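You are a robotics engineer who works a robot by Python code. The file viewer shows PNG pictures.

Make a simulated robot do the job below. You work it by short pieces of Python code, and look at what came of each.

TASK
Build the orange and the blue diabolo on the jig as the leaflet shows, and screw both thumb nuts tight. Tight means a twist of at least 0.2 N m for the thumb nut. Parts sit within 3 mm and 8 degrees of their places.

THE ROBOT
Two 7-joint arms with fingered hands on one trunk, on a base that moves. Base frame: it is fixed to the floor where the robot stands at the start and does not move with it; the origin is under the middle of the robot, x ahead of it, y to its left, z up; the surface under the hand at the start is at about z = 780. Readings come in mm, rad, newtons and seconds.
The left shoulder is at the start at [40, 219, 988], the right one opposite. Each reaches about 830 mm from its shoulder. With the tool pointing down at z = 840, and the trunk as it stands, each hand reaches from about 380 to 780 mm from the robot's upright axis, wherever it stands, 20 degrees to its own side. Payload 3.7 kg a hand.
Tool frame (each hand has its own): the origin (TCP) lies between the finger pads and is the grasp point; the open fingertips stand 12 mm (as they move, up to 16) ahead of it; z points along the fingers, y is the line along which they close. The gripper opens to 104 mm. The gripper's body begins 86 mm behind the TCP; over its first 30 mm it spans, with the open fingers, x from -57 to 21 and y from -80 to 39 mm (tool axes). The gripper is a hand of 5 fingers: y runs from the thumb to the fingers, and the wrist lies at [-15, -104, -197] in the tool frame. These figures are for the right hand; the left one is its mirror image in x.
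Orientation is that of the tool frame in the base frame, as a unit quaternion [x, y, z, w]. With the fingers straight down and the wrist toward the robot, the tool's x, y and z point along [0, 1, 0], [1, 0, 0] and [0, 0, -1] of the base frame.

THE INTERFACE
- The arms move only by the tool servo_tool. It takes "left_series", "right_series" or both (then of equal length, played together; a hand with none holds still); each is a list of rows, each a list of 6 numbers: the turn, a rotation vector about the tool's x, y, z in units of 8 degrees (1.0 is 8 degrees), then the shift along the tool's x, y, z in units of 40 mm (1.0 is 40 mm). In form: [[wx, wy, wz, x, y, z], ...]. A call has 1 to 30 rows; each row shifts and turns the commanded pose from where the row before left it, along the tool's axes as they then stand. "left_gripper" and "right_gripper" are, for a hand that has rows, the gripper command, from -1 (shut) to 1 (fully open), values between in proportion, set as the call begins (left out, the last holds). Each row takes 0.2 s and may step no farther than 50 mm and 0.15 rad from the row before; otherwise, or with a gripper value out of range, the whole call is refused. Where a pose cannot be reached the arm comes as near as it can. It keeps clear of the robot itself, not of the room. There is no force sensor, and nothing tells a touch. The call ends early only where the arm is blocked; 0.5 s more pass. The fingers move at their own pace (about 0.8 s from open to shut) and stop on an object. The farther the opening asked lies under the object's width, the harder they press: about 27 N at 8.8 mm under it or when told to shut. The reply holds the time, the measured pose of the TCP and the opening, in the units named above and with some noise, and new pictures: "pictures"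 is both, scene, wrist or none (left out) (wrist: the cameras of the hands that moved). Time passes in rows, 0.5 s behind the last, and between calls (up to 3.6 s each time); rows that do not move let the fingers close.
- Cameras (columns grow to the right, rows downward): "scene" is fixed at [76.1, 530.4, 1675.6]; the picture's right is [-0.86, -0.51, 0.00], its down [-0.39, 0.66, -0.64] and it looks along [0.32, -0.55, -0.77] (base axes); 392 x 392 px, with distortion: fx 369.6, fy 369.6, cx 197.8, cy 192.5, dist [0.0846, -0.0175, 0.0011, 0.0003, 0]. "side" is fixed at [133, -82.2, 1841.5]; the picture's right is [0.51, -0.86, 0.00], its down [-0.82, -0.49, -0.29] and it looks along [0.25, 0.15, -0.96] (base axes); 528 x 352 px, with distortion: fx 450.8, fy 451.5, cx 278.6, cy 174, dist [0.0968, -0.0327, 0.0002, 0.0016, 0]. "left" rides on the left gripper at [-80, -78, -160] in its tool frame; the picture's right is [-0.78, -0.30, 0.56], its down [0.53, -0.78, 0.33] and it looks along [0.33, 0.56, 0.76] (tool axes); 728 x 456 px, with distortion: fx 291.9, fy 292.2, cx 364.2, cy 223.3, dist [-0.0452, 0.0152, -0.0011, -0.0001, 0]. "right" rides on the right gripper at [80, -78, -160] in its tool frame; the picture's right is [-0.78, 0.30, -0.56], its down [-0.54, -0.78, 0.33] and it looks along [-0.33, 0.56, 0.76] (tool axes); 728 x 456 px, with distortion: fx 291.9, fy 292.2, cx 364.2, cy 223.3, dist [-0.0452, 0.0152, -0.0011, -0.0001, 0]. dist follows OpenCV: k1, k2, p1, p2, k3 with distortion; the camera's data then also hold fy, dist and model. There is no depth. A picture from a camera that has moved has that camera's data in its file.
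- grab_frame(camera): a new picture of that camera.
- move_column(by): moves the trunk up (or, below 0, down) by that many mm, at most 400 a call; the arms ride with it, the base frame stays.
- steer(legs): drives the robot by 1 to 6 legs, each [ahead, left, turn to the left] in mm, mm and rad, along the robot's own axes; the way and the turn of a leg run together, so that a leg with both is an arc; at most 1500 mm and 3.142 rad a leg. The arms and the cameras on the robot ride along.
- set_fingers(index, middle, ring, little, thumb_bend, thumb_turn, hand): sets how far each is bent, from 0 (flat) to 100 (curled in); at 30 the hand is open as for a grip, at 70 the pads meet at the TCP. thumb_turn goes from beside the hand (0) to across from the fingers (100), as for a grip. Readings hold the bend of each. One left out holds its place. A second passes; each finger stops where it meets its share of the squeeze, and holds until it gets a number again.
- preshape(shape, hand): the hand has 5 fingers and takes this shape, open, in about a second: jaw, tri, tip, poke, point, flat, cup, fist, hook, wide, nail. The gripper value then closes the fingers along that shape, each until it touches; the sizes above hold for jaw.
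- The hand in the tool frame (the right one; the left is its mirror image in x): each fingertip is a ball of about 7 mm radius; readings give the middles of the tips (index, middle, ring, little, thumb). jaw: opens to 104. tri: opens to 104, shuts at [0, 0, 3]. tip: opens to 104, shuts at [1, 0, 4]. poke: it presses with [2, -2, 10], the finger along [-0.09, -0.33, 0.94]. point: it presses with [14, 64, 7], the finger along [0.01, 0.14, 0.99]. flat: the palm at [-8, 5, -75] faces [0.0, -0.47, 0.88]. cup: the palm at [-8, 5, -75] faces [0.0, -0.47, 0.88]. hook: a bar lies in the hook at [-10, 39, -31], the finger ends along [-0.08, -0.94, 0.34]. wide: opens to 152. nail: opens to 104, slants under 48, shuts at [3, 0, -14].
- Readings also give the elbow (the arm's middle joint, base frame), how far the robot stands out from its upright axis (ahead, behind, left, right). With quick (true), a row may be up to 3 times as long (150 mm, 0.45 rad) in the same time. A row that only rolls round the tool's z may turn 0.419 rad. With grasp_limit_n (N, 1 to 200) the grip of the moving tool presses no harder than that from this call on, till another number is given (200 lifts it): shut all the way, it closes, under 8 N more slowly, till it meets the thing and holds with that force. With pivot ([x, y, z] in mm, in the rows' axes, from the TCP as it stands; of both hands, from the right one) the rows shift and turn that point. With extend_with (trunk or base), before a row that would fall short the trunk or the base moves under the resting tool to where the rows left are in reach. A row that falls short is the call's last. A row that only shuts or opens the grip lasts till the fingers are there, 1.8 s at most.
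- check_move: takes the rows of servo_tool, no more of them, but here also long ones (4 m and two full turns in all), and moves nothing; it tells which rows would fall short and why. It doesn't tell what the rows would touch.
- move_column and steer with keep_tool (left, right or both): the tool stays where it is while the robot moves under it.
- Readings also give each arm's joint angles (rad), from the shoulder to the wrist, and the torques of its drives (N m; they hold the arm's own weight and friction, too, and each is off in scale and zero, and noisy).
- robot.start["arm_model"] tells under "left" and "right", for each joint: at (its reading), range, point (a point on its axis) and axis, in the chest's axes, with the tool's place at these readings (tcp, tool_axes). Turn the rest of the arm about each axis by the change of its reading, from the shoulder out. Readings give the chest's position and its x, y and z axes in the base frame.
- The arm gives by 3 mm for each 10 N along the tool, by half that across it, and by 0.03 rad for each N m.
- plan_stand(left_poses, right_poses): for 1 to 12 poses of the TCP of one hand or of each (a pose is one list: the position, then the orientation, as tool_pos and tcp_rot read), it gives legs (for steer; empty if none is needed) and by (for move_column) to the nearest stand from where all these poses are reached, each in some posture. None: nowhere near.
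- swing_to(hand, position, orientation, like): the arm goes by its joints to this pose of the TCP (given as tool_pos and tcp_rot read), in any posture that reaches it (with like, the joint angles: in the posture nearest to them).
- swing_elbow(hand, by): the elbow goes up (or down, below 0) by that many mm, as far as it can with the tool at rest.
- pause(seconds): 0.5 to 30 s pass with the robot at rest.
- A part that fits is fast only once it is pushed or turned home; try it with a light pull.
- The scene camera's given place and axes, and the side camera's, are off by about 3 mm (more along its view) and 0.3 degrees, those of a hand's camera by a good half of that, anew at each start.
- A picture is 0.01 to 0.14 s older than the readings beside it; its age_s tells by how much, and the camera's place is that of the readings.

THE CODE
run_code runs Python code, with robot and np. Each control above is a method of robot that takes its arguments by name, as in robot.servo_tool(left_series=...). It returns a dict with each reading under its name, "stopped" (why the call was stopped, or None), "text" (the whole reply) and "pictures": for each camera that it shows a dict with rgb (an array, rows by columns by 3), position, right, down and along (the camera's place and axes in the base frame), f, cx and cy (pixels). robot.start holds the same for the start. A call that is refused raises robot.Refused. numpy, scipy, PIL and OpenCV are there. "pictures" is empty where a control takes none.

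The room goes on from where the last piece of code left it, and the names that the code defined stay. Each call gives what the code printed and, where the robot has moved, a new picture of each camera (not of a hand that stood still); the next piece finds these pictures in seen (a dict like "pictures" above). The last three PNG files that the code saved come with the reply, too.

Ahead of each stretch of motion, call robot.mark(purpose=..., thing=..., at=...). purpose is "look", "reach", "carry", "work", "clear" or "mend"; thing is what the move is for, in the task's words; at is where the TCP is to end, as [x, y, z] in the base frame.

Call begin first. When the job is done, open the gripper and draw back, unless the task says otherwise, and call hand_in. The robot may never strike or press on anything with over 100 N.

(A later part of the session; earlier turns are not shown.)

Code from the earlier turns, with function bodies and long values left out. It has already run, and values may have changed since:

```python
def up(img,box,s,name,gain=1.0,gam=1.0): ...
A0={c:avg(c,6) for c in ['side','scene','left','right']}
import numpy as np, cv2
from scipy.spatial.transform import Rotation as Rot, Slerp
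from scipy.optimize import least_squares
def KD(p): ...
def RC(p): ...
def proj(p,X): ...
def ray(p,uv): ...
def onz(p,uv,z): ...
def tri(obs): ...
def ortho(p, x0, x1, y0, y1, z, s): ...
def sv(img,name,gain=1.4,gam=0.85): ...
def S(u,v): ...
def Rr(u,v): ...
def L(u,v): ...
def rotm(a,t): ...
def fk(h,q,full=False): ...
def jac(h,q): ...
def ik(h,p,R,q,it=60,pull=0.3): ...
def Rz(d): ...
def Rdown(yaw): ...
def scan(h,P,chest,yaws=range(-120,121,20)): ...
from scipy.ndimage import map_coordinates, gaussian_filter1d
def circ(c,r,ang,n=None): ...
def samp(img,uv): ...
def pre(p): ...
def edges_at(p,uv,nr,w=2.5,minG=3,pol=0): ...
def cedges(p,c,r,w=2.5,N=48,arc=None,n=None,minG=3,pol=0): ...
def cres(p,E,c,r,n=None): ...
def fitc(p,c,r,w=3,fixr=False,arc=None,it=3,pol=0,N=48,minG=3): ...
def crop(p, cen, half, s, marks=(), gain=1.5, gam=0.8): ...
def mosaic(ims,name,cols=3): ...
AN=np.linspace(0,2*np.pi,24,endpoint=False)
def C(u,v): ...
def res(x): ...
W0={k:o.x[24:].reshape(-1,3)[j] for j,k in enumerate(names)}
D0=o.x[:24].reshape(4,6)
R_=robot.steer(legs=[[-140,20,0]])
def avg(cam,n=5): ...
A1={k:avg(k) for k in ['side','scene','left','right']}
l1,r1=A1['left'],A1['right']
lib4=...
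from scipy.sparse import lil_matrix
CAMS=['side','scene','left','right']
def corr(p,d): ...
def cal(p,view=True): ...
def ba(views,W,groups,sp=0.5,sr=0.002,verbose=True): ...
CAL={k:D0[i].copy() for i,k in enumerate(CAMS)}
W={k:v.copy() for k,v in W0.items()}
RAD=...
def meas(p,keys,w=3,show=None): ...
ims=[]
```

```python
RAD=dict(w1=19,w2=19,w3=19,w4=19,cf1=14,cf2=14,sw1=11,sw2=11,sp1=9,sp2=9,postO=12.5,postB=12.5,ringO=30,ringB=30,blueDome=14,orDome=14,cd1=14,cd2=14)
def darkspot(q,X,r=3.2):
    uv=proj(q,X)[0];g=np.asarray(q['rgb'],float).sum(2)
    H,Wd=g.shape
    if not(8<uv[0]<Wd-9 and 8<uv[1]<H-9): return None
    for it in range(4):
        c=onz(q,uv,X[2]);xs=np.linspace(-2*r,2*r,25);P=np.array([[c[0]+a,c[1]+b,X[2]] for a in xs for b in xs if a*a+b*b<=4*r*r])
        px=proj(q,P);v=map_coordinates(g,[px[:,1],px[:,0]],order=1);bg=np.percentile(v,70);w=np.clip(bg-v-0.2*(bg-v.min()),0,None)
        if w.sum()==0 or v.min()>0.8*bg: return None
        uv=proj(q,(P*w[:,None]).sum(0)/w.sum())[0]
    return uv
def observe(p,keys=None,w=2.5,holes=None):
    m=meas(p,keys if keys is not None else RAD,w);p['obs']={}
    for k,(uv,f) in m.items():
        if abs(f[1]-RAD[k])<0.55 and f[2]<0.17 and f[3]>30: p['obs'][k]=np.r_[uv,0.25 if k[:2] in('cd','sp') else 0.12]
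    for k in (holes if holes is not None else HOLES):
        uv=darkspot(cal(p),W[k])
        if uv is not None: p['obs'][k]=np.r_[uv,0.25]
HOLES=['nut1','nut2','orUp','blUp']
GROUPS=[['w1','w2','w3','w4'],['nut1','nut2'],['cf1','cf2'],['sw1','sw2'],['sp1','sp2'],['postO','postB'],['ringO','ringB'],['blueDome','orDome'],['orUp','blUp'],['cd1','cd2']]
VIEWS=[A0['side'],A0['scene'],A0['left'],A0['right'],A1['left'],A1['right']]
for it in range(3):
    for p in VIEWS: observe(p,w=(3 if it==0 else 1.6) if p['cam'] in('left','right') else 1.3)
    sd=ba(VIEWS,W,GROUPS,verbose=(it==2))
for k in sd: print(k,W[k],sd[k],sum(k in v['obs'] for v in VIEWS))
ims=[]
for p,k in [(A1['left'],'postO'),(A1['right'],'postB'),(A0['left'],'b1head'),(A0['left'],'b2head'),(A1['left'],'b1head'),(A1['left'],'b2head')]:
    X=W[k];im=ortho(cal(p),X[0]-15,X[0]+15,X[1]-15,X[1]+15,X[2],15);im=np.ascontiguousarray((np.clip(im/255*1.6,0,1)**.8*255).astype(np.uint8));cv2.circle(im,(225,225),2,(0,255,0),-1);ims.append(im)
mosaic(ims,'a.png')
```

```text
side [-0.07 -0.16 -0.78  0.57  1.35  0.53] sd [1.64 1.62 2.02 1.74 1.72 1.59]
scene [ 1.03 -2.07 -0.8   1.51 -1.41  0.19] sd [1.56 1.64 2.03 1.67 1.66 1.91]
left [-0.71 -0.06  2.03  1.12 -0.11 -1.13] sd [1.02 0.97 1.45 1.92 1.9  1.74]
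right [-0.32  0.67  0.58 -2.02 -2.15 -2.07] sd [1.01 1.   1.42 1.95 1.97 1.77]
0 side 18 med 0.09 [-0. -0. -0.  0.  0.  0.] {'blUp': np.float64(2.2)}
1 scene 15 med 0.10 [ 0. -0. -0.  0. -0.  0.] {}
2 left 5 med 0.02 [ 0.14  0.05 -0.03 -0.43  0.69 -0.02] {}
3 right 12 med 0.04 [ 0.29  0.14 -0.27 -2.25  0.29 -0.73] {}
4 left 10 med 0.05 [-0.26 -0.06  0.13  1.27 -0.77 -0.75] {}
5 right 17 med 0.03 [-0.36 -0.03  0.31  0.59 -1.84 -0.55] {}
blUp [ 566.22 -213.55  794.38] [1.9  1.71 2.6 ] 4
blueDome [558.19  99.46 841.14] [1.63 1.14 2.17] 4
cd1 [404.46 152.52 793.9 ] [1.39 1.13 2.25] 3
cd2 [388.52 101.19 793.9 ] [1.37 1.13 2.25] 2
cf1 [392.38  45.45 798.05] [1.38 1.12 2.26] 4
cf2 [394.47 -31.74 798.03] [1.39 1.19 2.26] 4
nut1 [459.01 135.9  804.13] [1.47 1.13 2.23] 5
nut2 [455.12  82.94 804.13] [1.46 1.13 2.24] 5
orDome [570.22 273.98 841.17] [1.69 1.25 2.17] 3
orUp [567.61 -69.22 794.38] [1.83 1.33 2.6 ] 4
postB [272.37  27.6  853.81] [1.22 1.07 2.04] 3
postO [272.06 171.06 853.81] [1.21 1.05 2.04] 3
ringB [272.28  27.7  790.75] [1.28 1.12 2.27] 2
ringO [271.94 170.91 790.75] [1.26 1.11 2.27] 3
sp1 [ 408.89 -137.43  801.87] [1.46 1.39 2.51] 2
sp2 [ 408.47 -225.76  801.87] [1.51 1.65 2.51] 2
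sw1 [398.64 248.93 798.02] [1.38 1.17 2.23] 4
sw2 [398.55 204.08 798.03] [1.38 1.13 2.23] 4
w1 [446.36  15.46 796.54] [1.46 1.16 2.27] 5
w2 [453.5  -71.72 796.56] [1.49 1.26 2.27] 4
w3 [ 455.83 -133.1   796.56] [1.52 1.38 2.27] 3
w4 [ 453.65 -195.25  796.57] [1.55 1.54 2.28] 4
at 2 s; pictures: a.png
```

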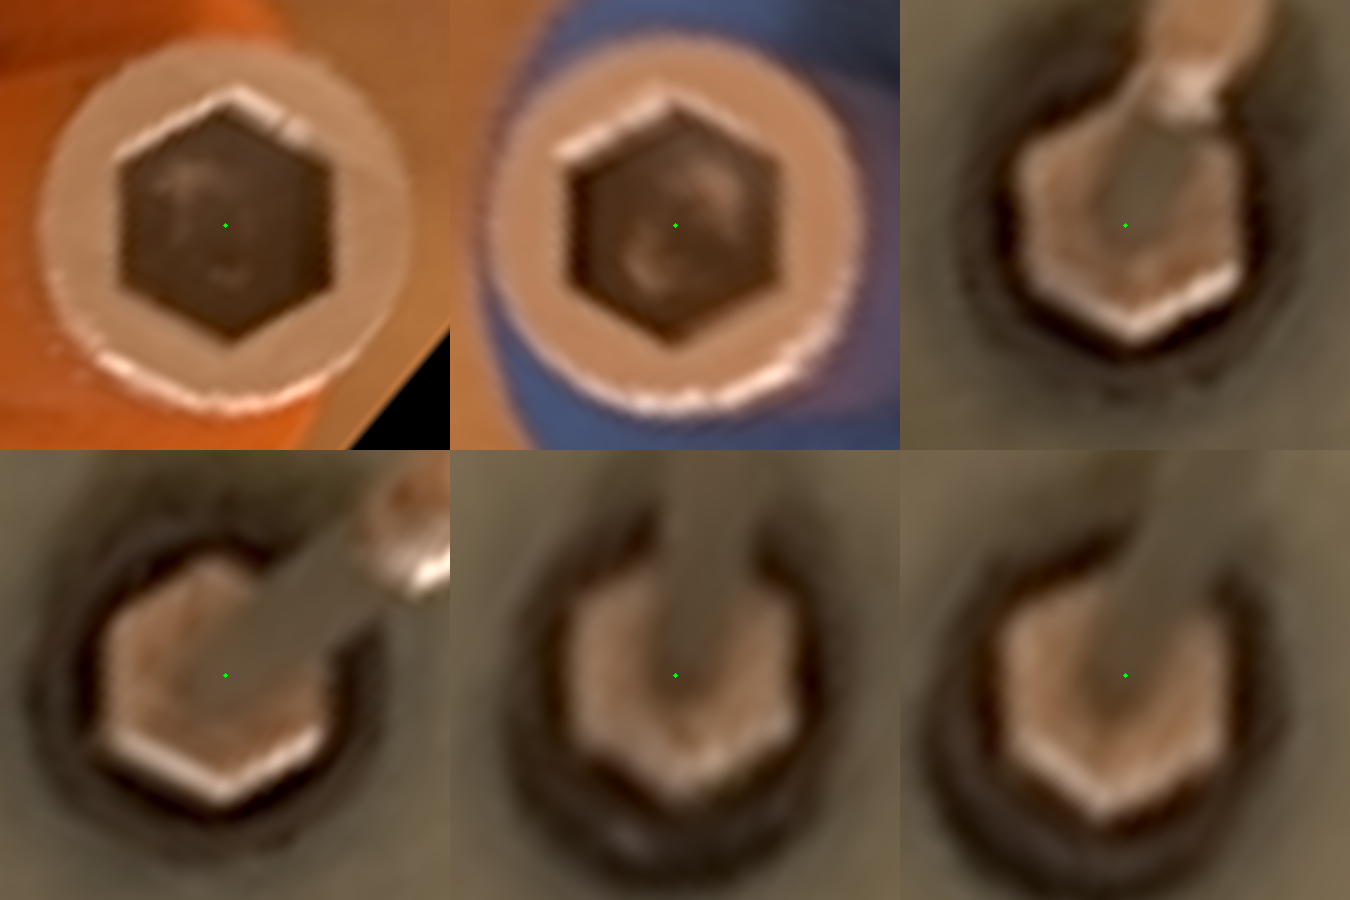

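```python
lib5='''
LOG=[]
def rd(r,h): return np.array(r[h+'_tool_pos'],float),Rot.from_quat(r[h+'_tcp_rot']).as_matrix()
def yawof(R): return np.degrees(np.arctan2(R[1,1],R[0,1]))
def tilt(R): return np.degrees(R[:2,2])
def mkpath(start,wps,vmax=40,vend=5,blend=50,acc=12,v0=10,wmax=0.135):
    P=[start[0]]+[np.array(w[0],float) for w in wps];Rs=[start[1]]+[w[1] if not np.isscalar(w[1]) else Rdown(w[1]) for w in wps]
    # rotation as yaw (unwrapped) + small residual
    Y=np.unwrap(np.radians([yawof(R) for R in Rs]))
    for i,w in enumerate(wps):
        if np.isscalar(w[1]): Y[i+1]=np.radians(w[1])
    E=[Rot.from_matrix(Rdown(np.degrees(y)).T@R).as_rotvec() for y,R in zip(Y,Rs)]
    Z=np.array([np.r_[p,y,e] for p,y,e in zip(P,Y,E)])
    k=vmax/wmax
    met=lambda d:np.maximum(np.linalg.norm(d[...,:3],axis=-1),k*np.linalg.norm(d[...,3:],axis=-1))
    pts=[Z[0]]
    for i in range(1,len(Z)):
        if i<len(Z)-1:
            a,b=Z[i]-Z[i-1],Z[i+1]-Z[i];la,lb=max(met(a),1e-6),max(met(b),1e-6)
            bl=wps[i-1][2] if len(wps[i-1])>2 else blend
            A=Z[i]-a*min(bl/la,0.5);B=Z[i]+b*min(bl/lb,0.5)
            for t in np.linspace(0,1,21): pts.append((1-t)**2*A+2*t*(1-t)*Z[i]+t*t*B)
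        else: pts.append(Z[i])
    pts=np.array(pts);s=np.r_[0,np.cumsum(met(np.diff(pts,axis=0))+1e-9)];S=s[-1]
    ss=np.linspace(0,S,400);v=np.minimum(vmax,np.minimum(np.sqrt(v0**2+2*acc*ss),np.sqrt(vend**2+2*acc*0.6*(S-ss))))
    T=np.r_[0,np.cumsum(np.diff(ss)/(0.5*(v[1:]+v[:-1])))];n=max(1,int(np.ceil(T[-1]-1e-6)))
    sn=np.interp(np.linspace(0,T[-1],n+1)[1:],T,ss)
    Zs=np.array([np.interp(sn,s,pts[:,j]) for j in range(7)]).T
    return [(z[:3],Rdown(np.degrees(z[3]))@Rot.from_rotvec(z[4:]).as_matrix()) for z in Zs]
def torows(start,poses):
    rows=[];p,R=start
    for p1,R1 in poses:
        rows.append([float(a) for a in np.r_[Rot.from_matrix(R.T@R1).as_rotvec()/np.radians(8),R.T@(p1-p)/40]]);p,R=p1,R1
    return rows
def gv(w,full=104): return float(np.clip(2*w/full-1,-1,1))
def report(r,hs):
    for h in hs:
        p,R=rd(r,h);c=CMD[h]
        print(h,'pos',p,'yaw %.1f'%yawof(R),'tilt',tilt(R),'err',p-c[0],'w',r[h+'_width'],'q',np.array(r[h+'_joint angles']))
        print('   tips',r[h+'_fingertips'],'bend',r[h+'_bend'])
    if r['stopped']: print('STOPPED',r['stopped'])
def play(poses,grip={},quiet=False,**kw):
    global LAST
    n=max(len(v) for v in poses.values())
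    poses={h:list(v)+[v[-1] if len(v) else CMD[h]]*(n-len(v)) for h,v in poses.items()}
    for i in range(0,n,30):
        a={}
        for h,v in poses.items():
            a[h+'_series']=torows(CMD[h],v[i:i+30])
            if h in grip and i==0: a[h+'_gripper']=grip[h]
        r=robot.servo_tool(**a,**kw);LAST=r;LOG.append({k:v for k,v in r.items() if k!='pictures'})
        for h,v in poses.items(): CMD[h]=v[i:i+30][-1]
        if r['stopped']:
            print(r['text']);break
    if not quiet: report(r,poses)
    return r
def go(h,wps,g=None,lim=None,quiet=False,**kw):
    ex={} if lim is None else {'grasp_limit_n':lim}
    return play({h:mkpath(CMD[h],wps,**kw)},{} if g is None else {h:g},quiet,**ex)
def grip(h,g,lim=None,n=1,quiet=False):
    ex={} if lim is None else {'grasp_limit_n':lim}
    return play({h:[CMD[h]]*n},{h:g},quiet,**ex)
def shape(h,s):
    global LAST
    r=robot.preshape(shape=s,hand=h);LAST=r;LOG.append({k:v for k,v in r.items() if k!='pictures'});report(r,[h]);return r
def snap(cam,n=4):
    p=avg(cam,n)
    if cam in('left','right'): p['pose']=rd(LAST,cam);p['cmd']=CMD[cam];p['tips']=np.array(LAST[cam+'_fingertips'])
    return p
'''
open('lib5.py','w').write(lib5); exec(lib5)
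LAST=R_
CMD={h:(rd(R_,h)[0],Rdown(0.12)) for h in ('left','right')}
for k in ['left','right']:
    A0[k]['pose']=rd(robot.start,k);A1[k]['pose']=rd(R_,k)
W['b1']=np.array([451.0,249.1,796.5]);W['b2']=np.array([451.2,204.2,796.5])
ps=mkpath(CMD['left'],[([451,249,930],-30)])
print(len(ps),robot.check_move(left_series=torows(CMD['left'],ps))['text'])
robot.mark(purpose='reach',thing='axle bolt for the orange diabolo',at=[451,249,865])
shape('left','tip')
go('left',[([451,249,930],-30)],g=gv(32))
```

```text
9 every row is in reach
left fingertips at the last pose, as now bent (base frame): [[497.0, 214.0, 928.0], [506.0, 228.0, 927.0], [516.0, 242.0, 931.0], [521.0, 257.0, 950.0], [399.0, 278.0, 929.0]]
left pos [ 340.5  364.3 1058.8] yaw -0.2 tilt [-0.08 -0.08] err [ 1.1  0.8 -0.3] w 101.4 q [ 1.61  0.9  -0.62  1.62  1.2  -2.01  0.46]
   tips [[0.2, 55.7, 3.1], [9.1, -3.1, -43.0], [25.2, -8.2, -50.4], [36.2, -9.0, -55.5], [-0.5, -58.7, 2.6]] bend [31.0, 90.0, 92.0, 92.0, 30.0, 97.0]
left pos [449.8 247.9 932.2] yaw -30.4 tilt [ 0.16 -0.04] err [-1.2 -1.1  2.2] w 28.0 q [ 1.41  0.7  -0.81  1.42  1.27 -1.54  0.05]
   tips [[-0.6, 23.4, 3.1], [9.8, -4.1, -47.3], [25.0, -6.5, -54.6], [36.4, -8.6, -61.6], [-0.3, -23.3, 3.3]] bend [57.0, 93.0, 95.0, 96.0, 59.0, 100.0]
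at 6 s; pictures: scene, left, side
```

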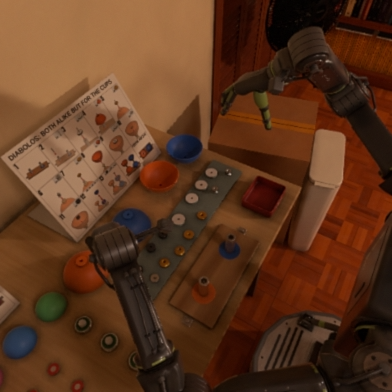

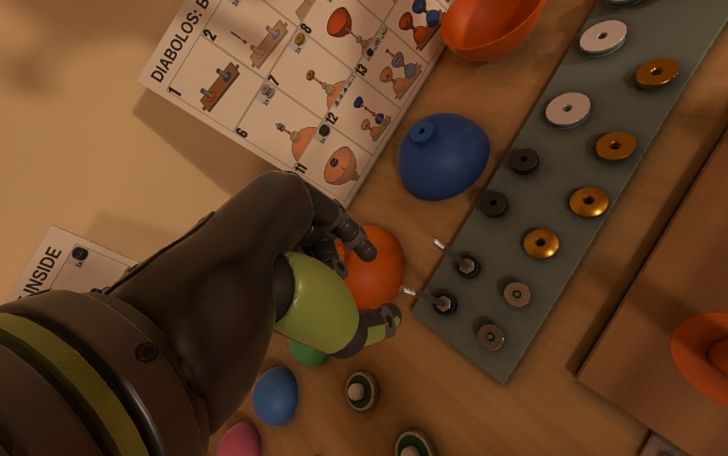

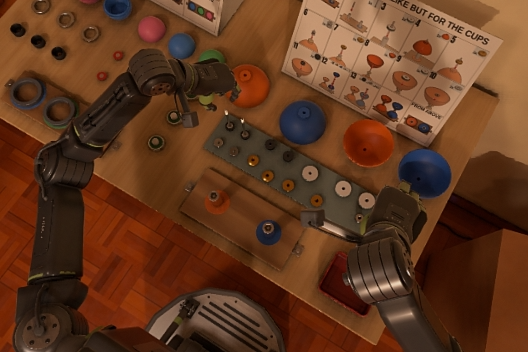

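```python
def mount(p,pose): return pose[1].T@(p['position']-pose[0]),pose[1].T@RC(p).T
for p in [A0['left'],A1['left']]: print(mount(p,p['pose']))
v=snap('left');print(mount(v,v['pose']),v['position'],seen['left']['position'],LAST['pictures'].keys())
observe(v,w=3);VIEWS.append(v);sd=ba(VIEWS,W,GROUPS,verbose=0);observe(v,w=1.6);sd=ba(VIEWS,W,GROUPS)
print(list(v['obs']))
q=cal(v)
mosaic([crop(q,(420,285),70,6),crop(q,(600,90),70,6)],'a.png')
mosaic([crop(q,(530,200),70,6),crop(q,(200,100),70,6)],'b.png')
```

```text
(array([ -78.73,  -77.53, -159.78]), array([[-0.78,  0.53,  0.34],
       [-0.29, -0.78,  0.56],
       [ 0.56,  0.33,  0.76]]))
(array([ -79.25,  -78.4 , -159.68]), array([[-0.78,  0.53,  0.34],
       [-0.29, -0.78,  0.56],
       [ 0.56,  0.33,  0.76]]))
(array([ -80.95,  -78.02, -159.07]), array([[-0.78,  0.53,  0.34],
       [-0.29, -0.78,  0.55],
       [ 0.56,  0.33,  0.76]])) [ 341.1  217.7 1091. ] [ 341.1  217.7 1091. ] dict_keys([])
side [ 0.    0.11 -2.12 -0.27  1.05  0.51] sd [1.63 1.61 1.89 1.67 1.65 1.57]
scene [ 1.48 -1.69 -1.79  1.28 -0.93 -0.4 ] sd [1.56 1.6  1.9  1.56 1.62 1.86]
left [-1.22  0.56  1.79  0.41  0.51 -0.87] sd [0.97 0.9  1.36 1.74 1.78 1.58]
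right [-0.44  1.36  0.38 -2.66 -1.95 -2.54] sd [0.97 1.   1.34 1.96 1.91 1.76]
1 scene 15 med 0.09 [ 0. -0. -0.  0. -0. -0.] {}
2 left 5 med 0.03 [ 0.34  0.05  0.03 -0.39  1.46 -0.38] {}
3 right 12 med 0.04 [ 0.24  0.17 -0.18 -2.28  0.45 -0.77] {}
4 left 10 med 0.05 [-0.02 -0.04  0.12  0.93  0.12 -0.82] {}
5 right 17 med 0.04 [-0.33  0.02  0.21  0.33 -1.95 -0.71] {}
6 left 8 med 0.07 [-0.59  0.09 -0.07 -0.21 -1.15  0.59] {}
['w1', 'w2', 'cf1', 'sw1', 'cd1', 'cd2', 'nut1', 'nut2']
at 6 s; pictures: a.png, b.png
```

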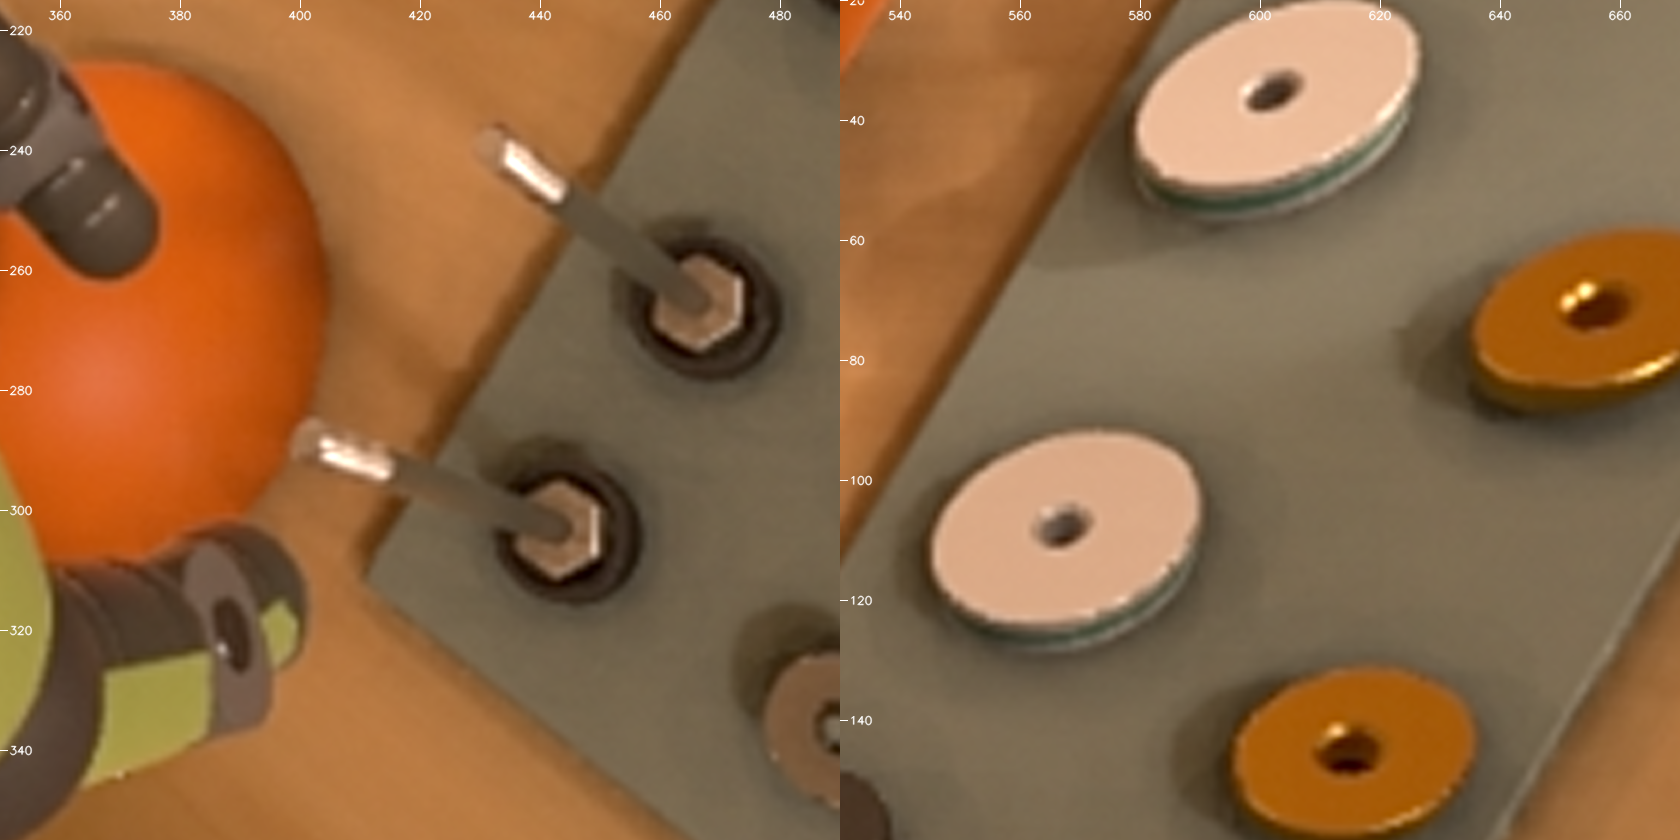

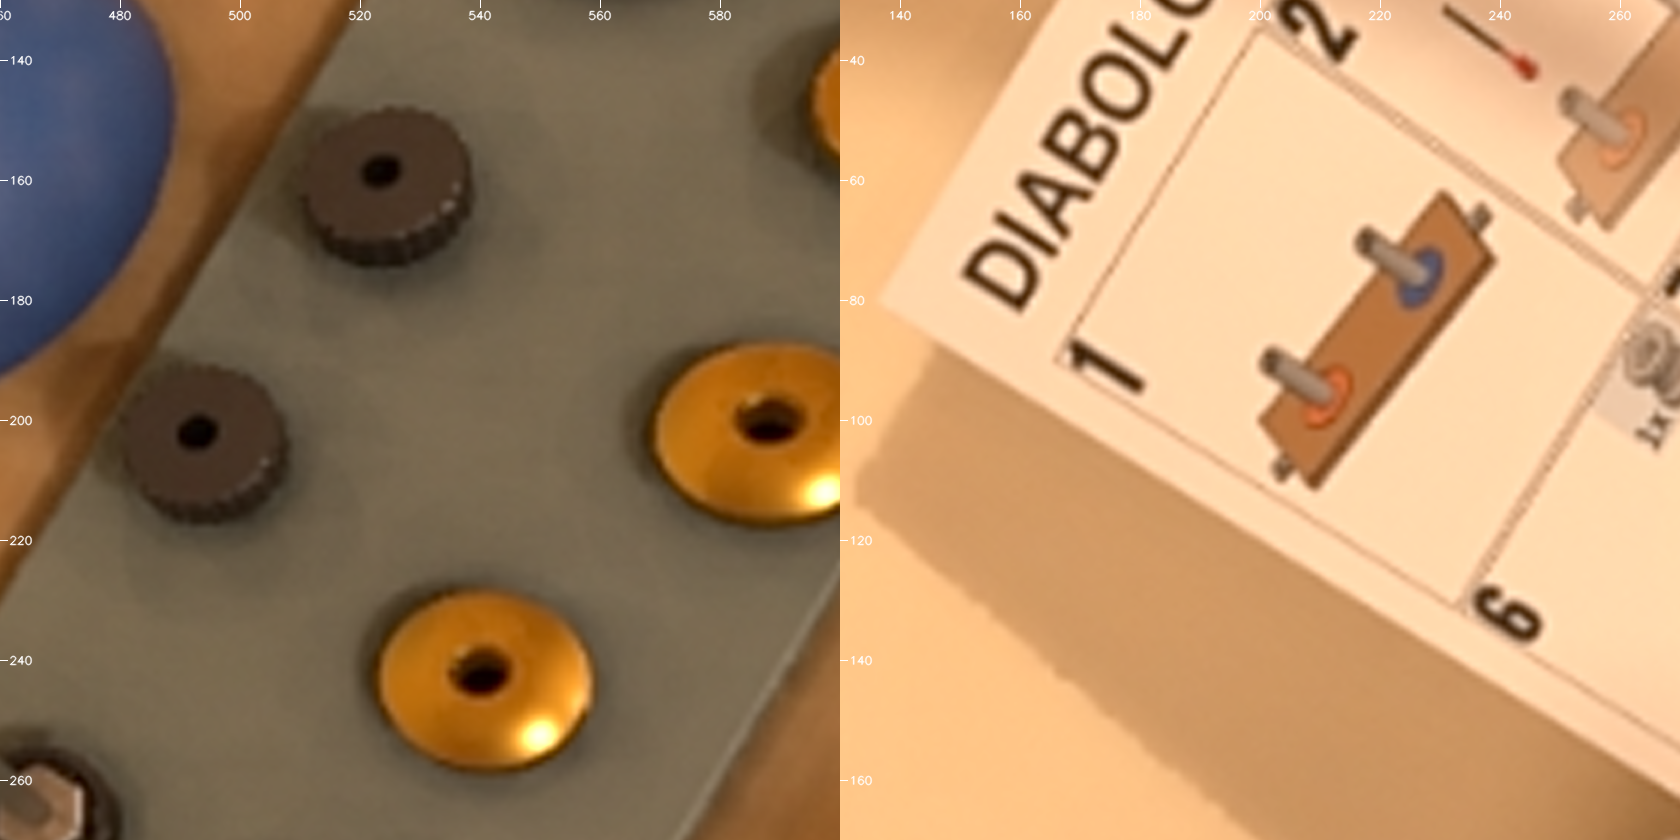

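```python
lib6='''
def hexpts(c,af,th,sides=range(6),n=5):
    P=[];T=[]
    for k in sides:
        a=np.radians(th+30+60*k);nv=np.array([np.cos(a),np.sin(a),0]);tv=np.array([-np.sin(a),np.cos(a),0])
        for t in np.linspace(-.2,.2,n): P.append(np.array(c)+nv*af/2+tv*t*af);T.append(tv)
    return np.array(P),np.array(T)
def fithex(q,c,af,th,w=2.5,pol=-1,sides=range(6),fixaf=False):
    c=np.array(c,float)
    for it in range(3):
        P,T=hexpts(c,af,th,sides);uv=proj(q,P);t=proj(q,P+T*.01)-uv;t/=np.linalg.norm(t,axis=1)[:,None];nr=np.c_[t[:,1],-t[:,0]];nr*=np.sign(((uv-proj(q,c))*nr).sum(1))[:,None]
        e,ok,gm=edges_at(q,uv,nr,w if it==0 else 1.5,3,pol)
        f=lambda x:((proj(q,hexpts([x[0],x[1],c[2]],af if fixaf else x[2],x[3],sides)[0])-e)*nr).sum(1)[ok]
        o=least_squares(f,[c[0],c[1],af,th],loss='soft_l1',f_scale=.2);c[:2]=o.x[:2];th=o.x[3];af=af if fixaf else o.x[2]
    return c,af,th,np.median(abs(o.fun)),ok.sum()
def toolof(q,h):
    # tool pose from a (corrected) camera pose
    m=MOUNT[h];R=RC(q).T@m[1].T;return q['position']-R@m[0],R
'''
open('lib6.py','w').write(lib6); exec(lib6)
for k in ['b1','b2']:
    obs=[]
    for p in [A0['left'],A1['left'],v]:
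        q=cal(p);f=fithex(q,W[k],14,0);print(k,f);obs.append((q,proj(q,f[0])[0]));p['obs'][k]=np.r_[obs[-1][1],0.15]
    print(tri(obs))
for p,k in [(A1['left'],'postO'),(A1['right'],'postB')]: print(k,W[k],fithex(cal(p),W[k],14.5,0,pol=1))
q=cal(v)
print(tri([(q,np.array([401.3,288.3])),(cal(A0['left']),L(447,660)),(cal(A1['left']),np.array([496.3,176.5])),(cal(A0['side']),S(251,274))]))
print(tri([(q,np.array([432.0,239.0])),(cal(A0['left']),L(615,583)),(cal(A0['side']),S(325,314))]))
print('matc',tri([(q,np.array([411,312.3])),(cal(A0['left']),L(334,667))]),tri([(q,np.array([503,384.])),(cal(A0['left']),L(533,976)),(cal(A1['left']),np.array([523.7,264.3]))]))
ims=[]
for k,dz,r_ in [('w1',(0,-6,-8,-10),19),('w2',(0,-6,-8,-10),19),('cf1',(0,-5,-7,-9),14),('nut2',(0,-8,-10,-12),13)]:
    ims.append(crop(q,proj(q,W[k])[0]+[0,3],30,11,[proj(q,circ(W[k]+[0,0,d],r_,AN)) for d in dz]))
mosaic(ims,'a.png',2)
for k in W: print(k,W[k],end='; ')
```

```text
b1 (array([450.24, 249.2 , 796.5 ]), np.float64(14.569624769771531), np.float64(1.2465370844283152), np.float64(0.04787536055595349), np.int64(26))
b1 (array([450.11, 249.13, 796.5 ]), np.float64(14.694985970343888), np.float64(0.8264250730557886), np.float64(0.0795801671094988), np.int64(28))
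b1 (array([450.38, 248.75, 796.5 ]), np.float64(14.360109556258855), np.float64(1.3440609006603959), np.float64(0.09424383328866011), np.int64(27))
(array([450.48, 248.98, 795.83]), array([ 0.06, -0.2 ,  0.03, -0.07,  0.03,  0.22]))
b2 (array([450.43, 204.21, 796.5 ]), np.float64(14.607199346871598), np.float64(1.441731728894299), np.float64(0.09963987980060116), np.int64(26))
b2 (array([450.06, 204.39, 796.5 ]), np.float64(14.714505551192183), np.float64(-1.614665592006553), np.float64(0.08501693388510037), np.int64(27))
b2 (array([450.28, 203.97, 796.5 ]), np.float64(14.531431064008071), np.float64(0.3266848739895992), np.float64(0.1035757571466841), np.int64(28))
(array([450.63, 204.01, 795.34]), array([-0.02, -0.06,  0.08, -0.09,  0.01,  0.12]))
postO [270.91 170.94 853.02] (array([270.94, 170.87, 853.02]), np.float64(14.378924626626086), np.float64(0.2630709881544007), np.float64(0.025588280651962825), np.int64(30))
postB [271.26  27.26 853.03] (array([271.23,  27.37, 853.03]), np.float64(14.333921088769321), np.float64(-0.1634200379708537), np.float64(0.09222299745227319), np.int64(30))
(array([450.87, 249.02, 886.29]), array([ 0.29,  0.35,  0.29, -0.32, -0.21, -0.06,  0.05, -0.79]))
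(array([450.53, 204.53, 886.34]), array([ 0.04,  0.84,  0.5 , -0.86, -0.13, -0.4 ]))
matc (array([479.43, 277.95, 785.43]), array([ 0.03, -0.67, -0.37,  0.73])) (array([370.85, 277.52, 787.27]), array([ 0.12,  0.14, -0.25, -0.04,  0.26, -0.27]))
blueDome [557.6   99.24 839.94]; orDome [569.72 274.13 839.96]; orUp [567.03 -69.77 793.15]; nut2 [454.27  82.59 803.13]; nut1 [458.14 135.63 803.13]; w1 [445.48  15.   795.62]; w2 [452.67 -72.25 795.62]; w3 [ 455.   -133.74  795.62]; w4 [ 452.82 -196.    795.62]; cf1 [391.51  45.23 796.61]; cf2 [393.59 -32.18 796.62]; cd1 [403.5  152.29 792.94]; sp1 [ 408.   -138.08  800.88]; sp2 [ 407.58 -226.59  800.88]; sw1 [397.61 248.98 797.1 ]; sw2 [397.54 204.03 797.11]; b1tip [452.17 249.22 881.21]; b2tip [451.16 204.71 883.9 ]; b1head [450.6  249.53 797.58]; b2head [451.65 203.79 797.97]; matc1 [371.47 277.82 788.13]; matc2 [ 481.32 -256.22  788.22]; matc3 [ 373.84 -256.14  788.15]; jigc1 [334.53 236.91 788.06]; jigc2 [334.92 -37.49 784.63]; postO [270.91 170.94 853.02]; postB [271.26  27.26 853.03]; ringO [270.69 170.78 789.94]; ringB [271.12  27.31 789.94]; cd2 [387.6  100.9  792.94]; blUp [ 565.67 -214.4   793.15]; leafBL [651.59 218.86 787.61]; leafTR [ 802.22 -198.19 1044.06]; b1 [451.  249.1 796.5]; b2 [451.2 204.2 796.5];
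at 6 s; pictures: a.png
```

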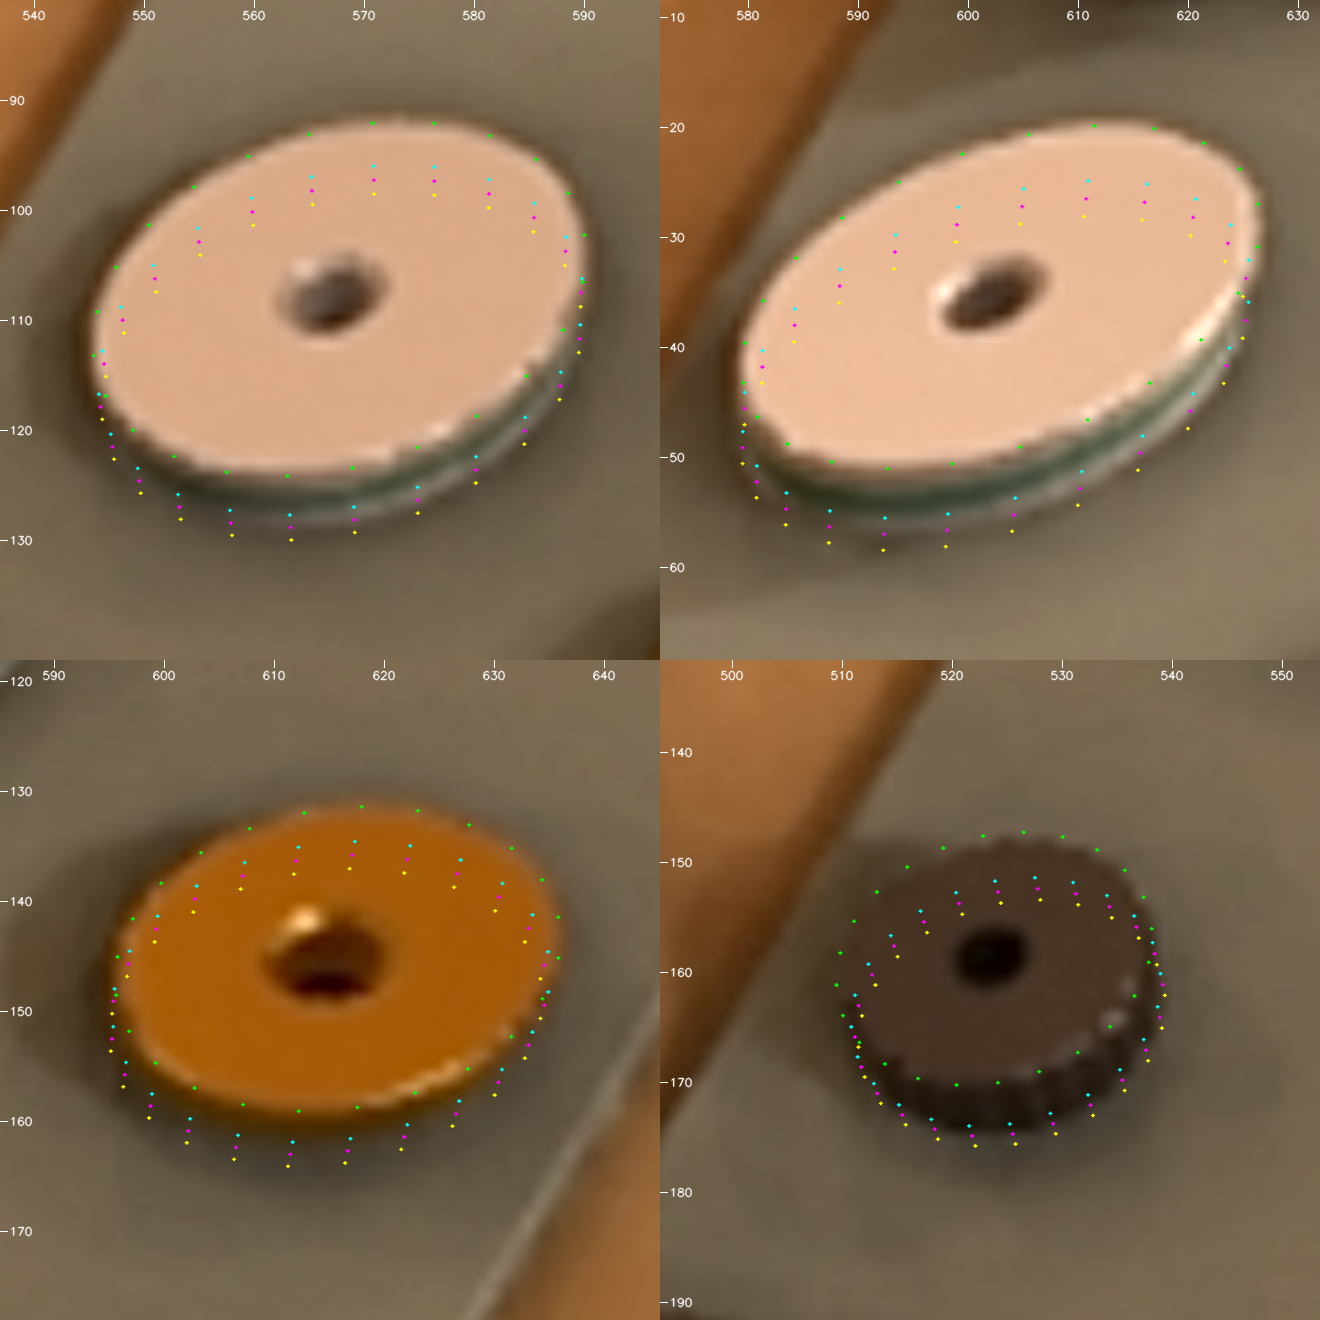

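```python
MS={'left':[mount(p,p['pose']) for p in (A0['left'],A1['left'],v)],'right':[mount(p,p['pose']) for p in (A0['right'],A1['right'])]}
def mounts():
    F=np.diag([-1.,1,1]);Fc=np.diag([-1.,1,1])
    ps=[m[0] for m in MS['left']]+[F@m[0] for m in MS['right']];Rs=[m[1] for m in MS['left']]+[F@m[1]@Fc for m in MS['right']]
    p=np.mean(ps,0);R=Rot.from_matrix(np.array(Rs)).mean().as_matrix()
    return {'left':(p,R),'right':(F@p,F@R@Fc)},np.std(ps,0)
MOUNT,s_=mounts();print(MOUNT['left'],s_)
MOUNT={h:(np.array([80*(1 if h=='right' else -1),-78,-160.]),MOUNT[h][1]) for h in MOUNT}
def tool(p):
    return toolof(corr(p,p.get('dv',np.zeros(6))),p['cam'])
T=tool(v);print(T[0],yawof(T[1]),tilt(T[1]))
OFF={'left':0.7*(T[0]-CMD['left'][0])+0.3*(v['pose'][0]-CMD['left'][0]),'right':np.zeros(3)};print(OFF)
W['b1']=np.array([450.5,249.0,795.6]);W['b2']=np.array([450.5,204.1,795.6])
go('left',[(np.array([450.6,249,858])-OFF['left'],-30)],vmax=25,vend=4)
v=snap('left');observe(v,w=3);VIEWS.append(v);GROUPS.append(['b1','b2']);sd=ba(VIEWS,W,GROUPS,verbose=0);observe(v,w=1.6)
for k in ['b1','b2']:
    f=fithex(cal(v),W[k],14.4,0);print(f);v['obs'][k]=np.r_[proj(cal(v),f[0])[0],.15]
sd=ba(VIEWS,W,GROUPS);T=tool(v);print(T[0],yawof(T[1]),tilt(T[1]),W['b1'])
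q=cal(v)
def tipmarks(q,T,tips,ids=(0,4)):
    return [proj(q,circ(T[0]+T[1]@tips[i],7,AN,T[0]+T[1]@tips[i]-q['position'])) for i in ids]
mosaic([crop(q,(380,285),70,7,tipmarks(q,T,v['tips'])+[proj(q,[W['b1']+[0,0,z] for z in range(0,91,10)])])],'a.png')
```

```text
(array([ -79.84,  -77.7 , -159.78]), array([[-0.78,  0.53,  0.33],
       [-0.29, -0.78,  0.56],
       [ 0.56,  0.33,  0.76]])) [1.01 0.46 0.47]
[449.66 247.8  931.72] -30.34738447258988 [0.19 0.03]
{'left': array([-1.3 , -1.17,  1.87]), 'right': array([0., 0., 0.])}
left pos [452.8 250.6 857.2] yaw -30.4 tilt [ 0.21 -0.14] err [0.9  0.43 1.07] w 28.0 q [ 1.24  0.74 -0.82  1.49  1.22 -1.4   0.04]
   tips [[-0.6, 23.4, 3.1], [9.8, -4.1, -47.3], [25.0, -6.5, -54.6], [36.4, -8.6, -61.6], [-0.3, -23.3, 3.3]] bend [57.0, 93.0, 95.0, 96.0, 59.0, 100.0]
(array([450.55, 249.24, 794.98]), np.float64(14.416818833727044), np.float64(0.023841324121235175), np.float64(0.0825280225378308), np.int64(27))
(array([450.68, 204.23, 794.97]), np.float64(14.381534987485933), np.float64(0.5287231375612179), np.float64(0.07946291548107896), np.int64(27))
side [ 0.13  0.24 -2.92 -0.59  0.86  0.83] sd [1.61 1.61 1.76 1.65 1.62 1.56]
scene [ 1.65 -1.44 -2.32  1.27 -0.65 -0.13] sd [1.54 1.58 1.78 1.52 1.59 1.79]
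left [-1.25  0.92  1.64  0.52  0.5  -1.09] sd [0.93 0.87 1.32 1.67 1.69 1.54]
right [-0.43  1.6   0.26 -3.11 -1.86 -2.71] sd [0.96 0.99 1.28 1.97 1.88 1.75]
2 left 7 med 0.03 [ 0.39  0.04  0.05 -0.09  1.68  0.06] {}
3 right 12 med 0.04 [ 0.21  0.17 -0.14 -2.29  0.55 -0.86] {}
4 left 12 med 0.05 [ 0.1  -0.05  0.12  0.99  0.16 -0.23] {}
5 right 17 med 0.04 [-0.3   0.05  0.16  0.18 -2.05 -0.69] {}
6 left 10 med 0.08 [-0.43  0.01 -0.08 -0.4  -0.63  0.79] {}
7 left 9 med 0.05 [-0.27  0.15 -0.   -0.09 -0.68 -1.47] {}
[451.71 249.4  857.  ] -30.295806392442046 [0.14 0.07] [450.16 249.06 795.51]
at 7 s; pictures: scene, left, side, a.png
```

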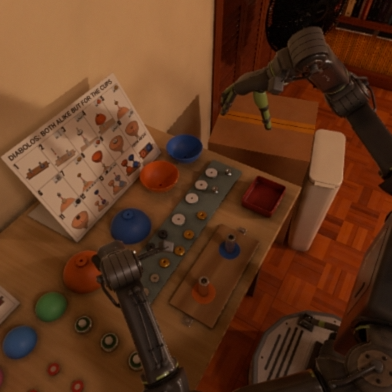

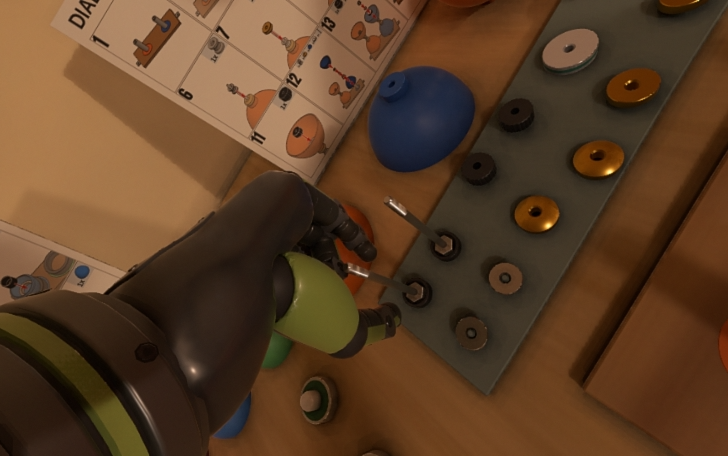

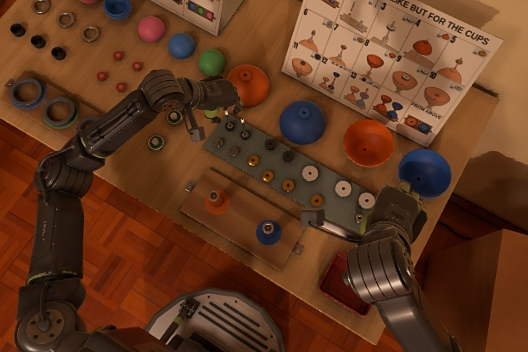

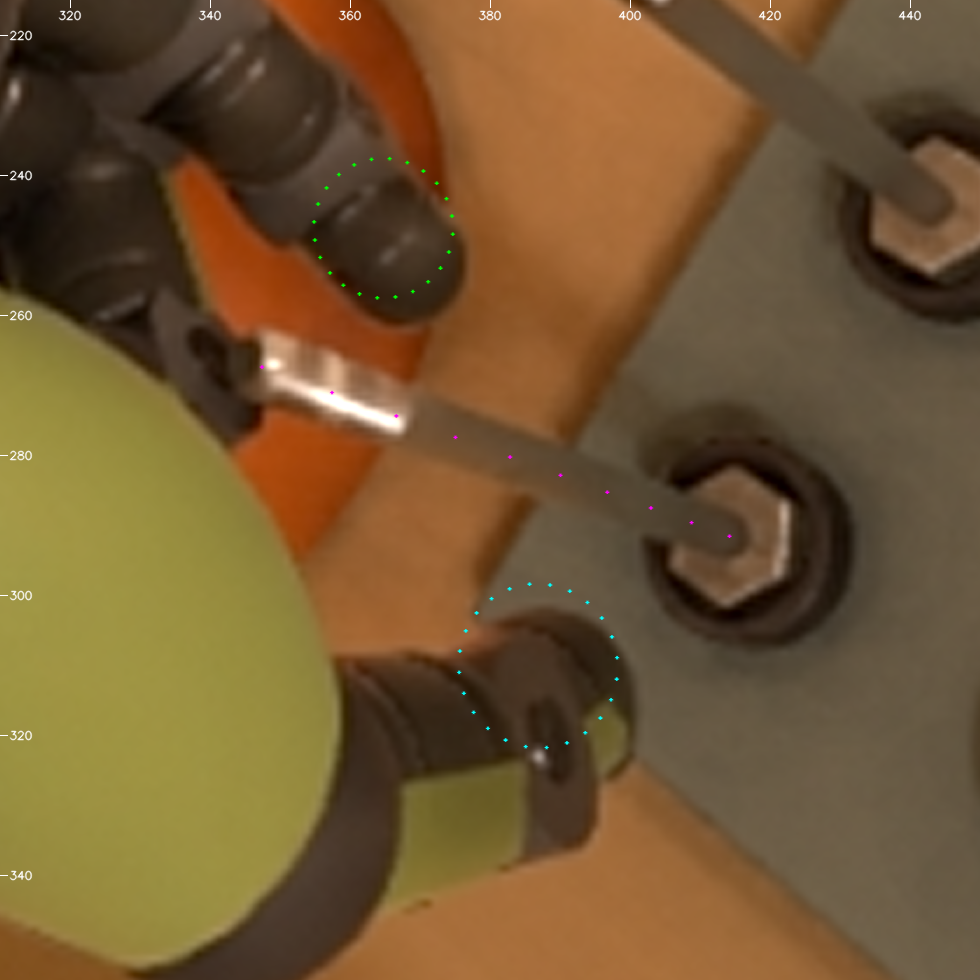

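```python
def fitball(p,uv0,r0,arc,w=3):
    # circle in undistorted view-normal coordinates
    X=p['position']+ray(p,uv0)[0]*200;c=X.copy();r=r0
    for it in range(3):
        n=c-p['position'];n/=np.linalg.norm(n);a=p['right']-n*(n@p['right']);a/=np.linalg.norm(a);b=np.cross(n,a)
        an=np.radians(np.linspace(arc[0],arc[1],24))
        pts=lambda x:c+a*x[0]+b*x[1]+x[2]*(np.outer(np.cos(an),a)+np.outer(np.sin(an),b))
        uv=proj(p,pts([0,0,r]));nr=uv-proj(p,c);nr/=np.linalg.norm(nr,axis=1)[:,None]
        e,ok,gm=edges_at(p,uv,nr,w if it==0 else 1.5,2,1)
        o=least_squares(lambda x:((proj(p,pts(x))-e)*nr).sum(1)[ok],[0,0,r],loss='soft_l1',f_scale=.2)
        out=proj(p,pts(o.x));c=c+a*o.x[0]+b*o.x[1];r=o.x[2]
    return proj(p,c)[0],r,np.median(abs(o.fun)),out
v7=v;v6=VIEWS[6]
ims=[]
for p,tips,h in [(v6,v6['tips'],'left'),(A0['left'],np.array(robot.start['left_fingertips']),'left'),(A0['right'],np.array(robot.start['right_fingertips']),'right')]:
    T=toolof(p,h)
    for i in (0,4):
        X=T[0]+T[1]@tips[i];uv=proj(p,X)[0];print(h,i,uv,np.linalg.norm(X-p['position']))
        ims.append(crop(p,uv,24,9,tipmarks(p,T,tips,(i,)),2.2))
mosaic(ims,'a.png',2)
print(fitball(v6,[366.6,251],7,(-40,140))[:3],fitball(v7,[366.6,251],7,(-40,140))[:3],fitball(v6,[388.7,314],8,(-110,30))[:3],fitball(v7,[388.7,314],8,(-110,30))[:3])
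```

```text
left 0 [363.11 248.46] 207.81705897254923
left 4 [384.81 310.45] 189.76582937926418
left 0 [355.38 207.39] 225.03446402717958
left 4 [405.47 369.29] 182.02060322941466
right 0 [373.92 207.07] 224.74796995746144
right 4 [324.58 371.57] 181.7971946978281
(array([367.35, 252.37]), np.float64(6.332168750648375), np.float64(0.08390539530352031)) (array([367.47, 252.35]), np.float64(6.197255612288156), np.float64(0.057953064280931985)) (array([387.92, 315.9 ]), np.float64(8.766606599871096), np.float64(0.11001611132166406)) (array([387.52, 315.75]), np.float64(8.841766470896474), np.float64(0.1572654506223671))
at 7 s; pictures: a.png
```

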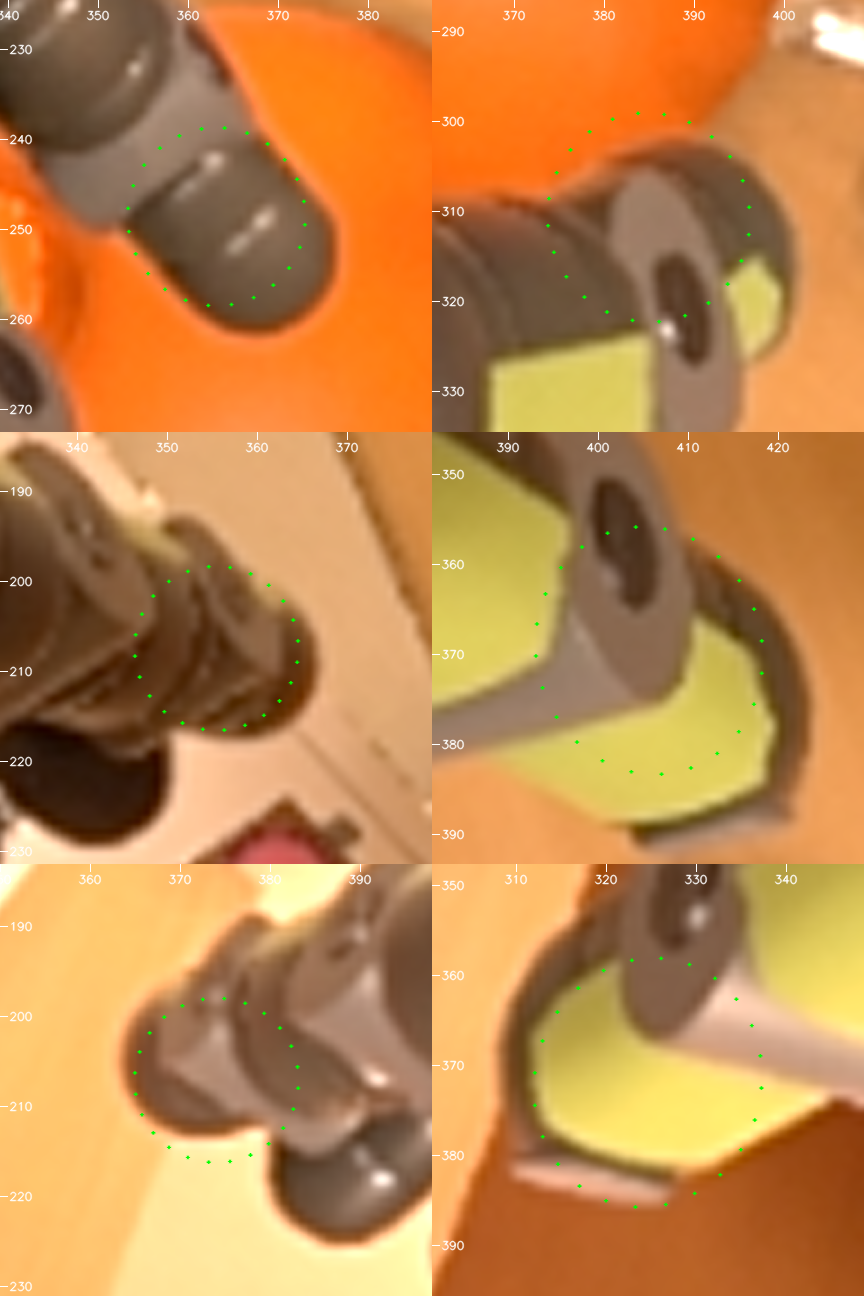

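```python
src=open('lib4.py').read()
src=src.replace("        for i,s_ in enumerate([1,1,.6,.6])","        for (h,Xt,uvt,sgt) in TIPOBS:\n            ci=CAMS.index(h);o.append((proj(corr(handcam(h),x[6*ci:6*ci+6]),Xt)[0]-uvt)/sgt)\n        for i,s_ in enumerate([1,1,.6,.6])")
src=src.replace("    for k in range(24): Sp[r,k]=1;r+=1","    for (h,Xt,uvt,sgt) in TIPOBS:\n        ci=CAMS.index(h);Sp[r:r+2,6*ci:6*ci+6]=1;r+=2\n    for k in range(24): Sp[r,k]=1;r+=1")
src+='''
def handcam(h):
    p={k:A0[h][k] for k in ('f','fy','cx','cy','dist')};p['position']=MOUNT[h][0];p['right'],p['down'],p['along']=MOUNT[h][1].T;return p
'''
open('lib4.py','w').write(src);exec(src)
tl=np.array(robot.start['left_fingertips']);tr=np.array(robot.start['right_fingertips'])
f1=fitball(A0['left'],[358,209],6.5,(-30,100));f2=fitball(A0['right'],[372,205],6.5,(80,210));f3=fitball(A0['left'],[408,374],8.5,(-70,20));f4=fitball(A0['right'],[323,371],8.5,(160,250))
print(f1[:3],f2[:3],f3[:3],f4[:3])
TIPOBS=[('left',v6['tips'][0],np.array([366.8,251.7]),1.3),('left',v6['tips'][4],np.array([388.1,315.2]),1.5),('left',tl[0],f1[0],1.3),('right',tr[0],f2[0],1.0),('right',tr[4],np.array([323.3,369.]),1.8),('left',tl[4],np.array([408.3,373.]),1.8)]
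sd=ba(VIEWS,W,GROUPS);T=tool(v7);print(T[0],W['b1'],T[1].T@(W['b1']-T[0]))
for h,Xt,uvt,s_ in TIPOBS: print(h,proj(corr(handcam(h),CAL[h]),Xt)[0]-uvt)
q=cal(v7)
for uv in ([367.4,252.3],[387.8,315.8]): print(T[1].T@(onz(q,uv,T[0][2]-3.5)-W['b1']))
```

```text
(array([358.16, 209.03]), np.float64(5.864919593158362), np.float64(0.022745871282810002)) (array([372.1 , 204.75]), np.float64(5.99795783383062), np.float64(0.007679869829815924)) (array([406.08, 375.92]), np.float64(10.460672029785428), np.float64(0.03894557150671148)) (array([325.42, 369.28]), np.float64(10.685569662918232), np.float64(0.0835161578489192))
side [ 0.47  0.05 -3.69  0.13  2.04  1.39] sd [1.61 1.59 1.5  1.55 1.54 1.43]
scene [ 1.21 -2.04 -2.11  2.42 -0.79  1.16] sd [1.49 1.59 1.52 1.49 1.49 1.67]
left [-2.04 -0.87  1.77  1.74  0.64 -0.85] sd [0.52 0.55 1.03 1.65 1.64 1.44]
right [ 0.92  1.09  0.25 -2.86 -0.64 -1.99] sd [0.61 0.62 0.98 1.88 1.76 1.59]
2 left 7 med 0.04 [ 0.54  0.05  0.01 -0.23  2.94 -0.12] {}
3 right 12 med 0.04 [ 0.29  0.15 -0.2  -2.26  0.61 -0.83] {}
4 left 12 med 0.05 [ 0.31 -0.03  0.02  0.79  0.91 -0.17] {}
5 right 17 med 0.04 [-0.33  0.03  0.21  0.22 -2.13 -0.57] {}
6 left 10 med 0.08 [-0.58  0.11 -0.07 -0.77 -1.01  1.12] {}
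7 left 9 med 0.06 [-0.43  0.27  0.05 -0.34 -1.1  -1.24] {}
[451.83 249.67 857.05] [451.8  248.01 796.44] [-1.62  0.73 60.61]
left [-1.   -1.28]
left [-0.04 -1.96]
left [-0.35 -0.13]
right [0.86 0.06]
right [-0.49 -0.24]
left [1.02 0.03]
[  0.54  20.93 -57.08]
[  2.16 -25.3  -57.14]
at 7 s; pictures: none, as the robot has not moved
```

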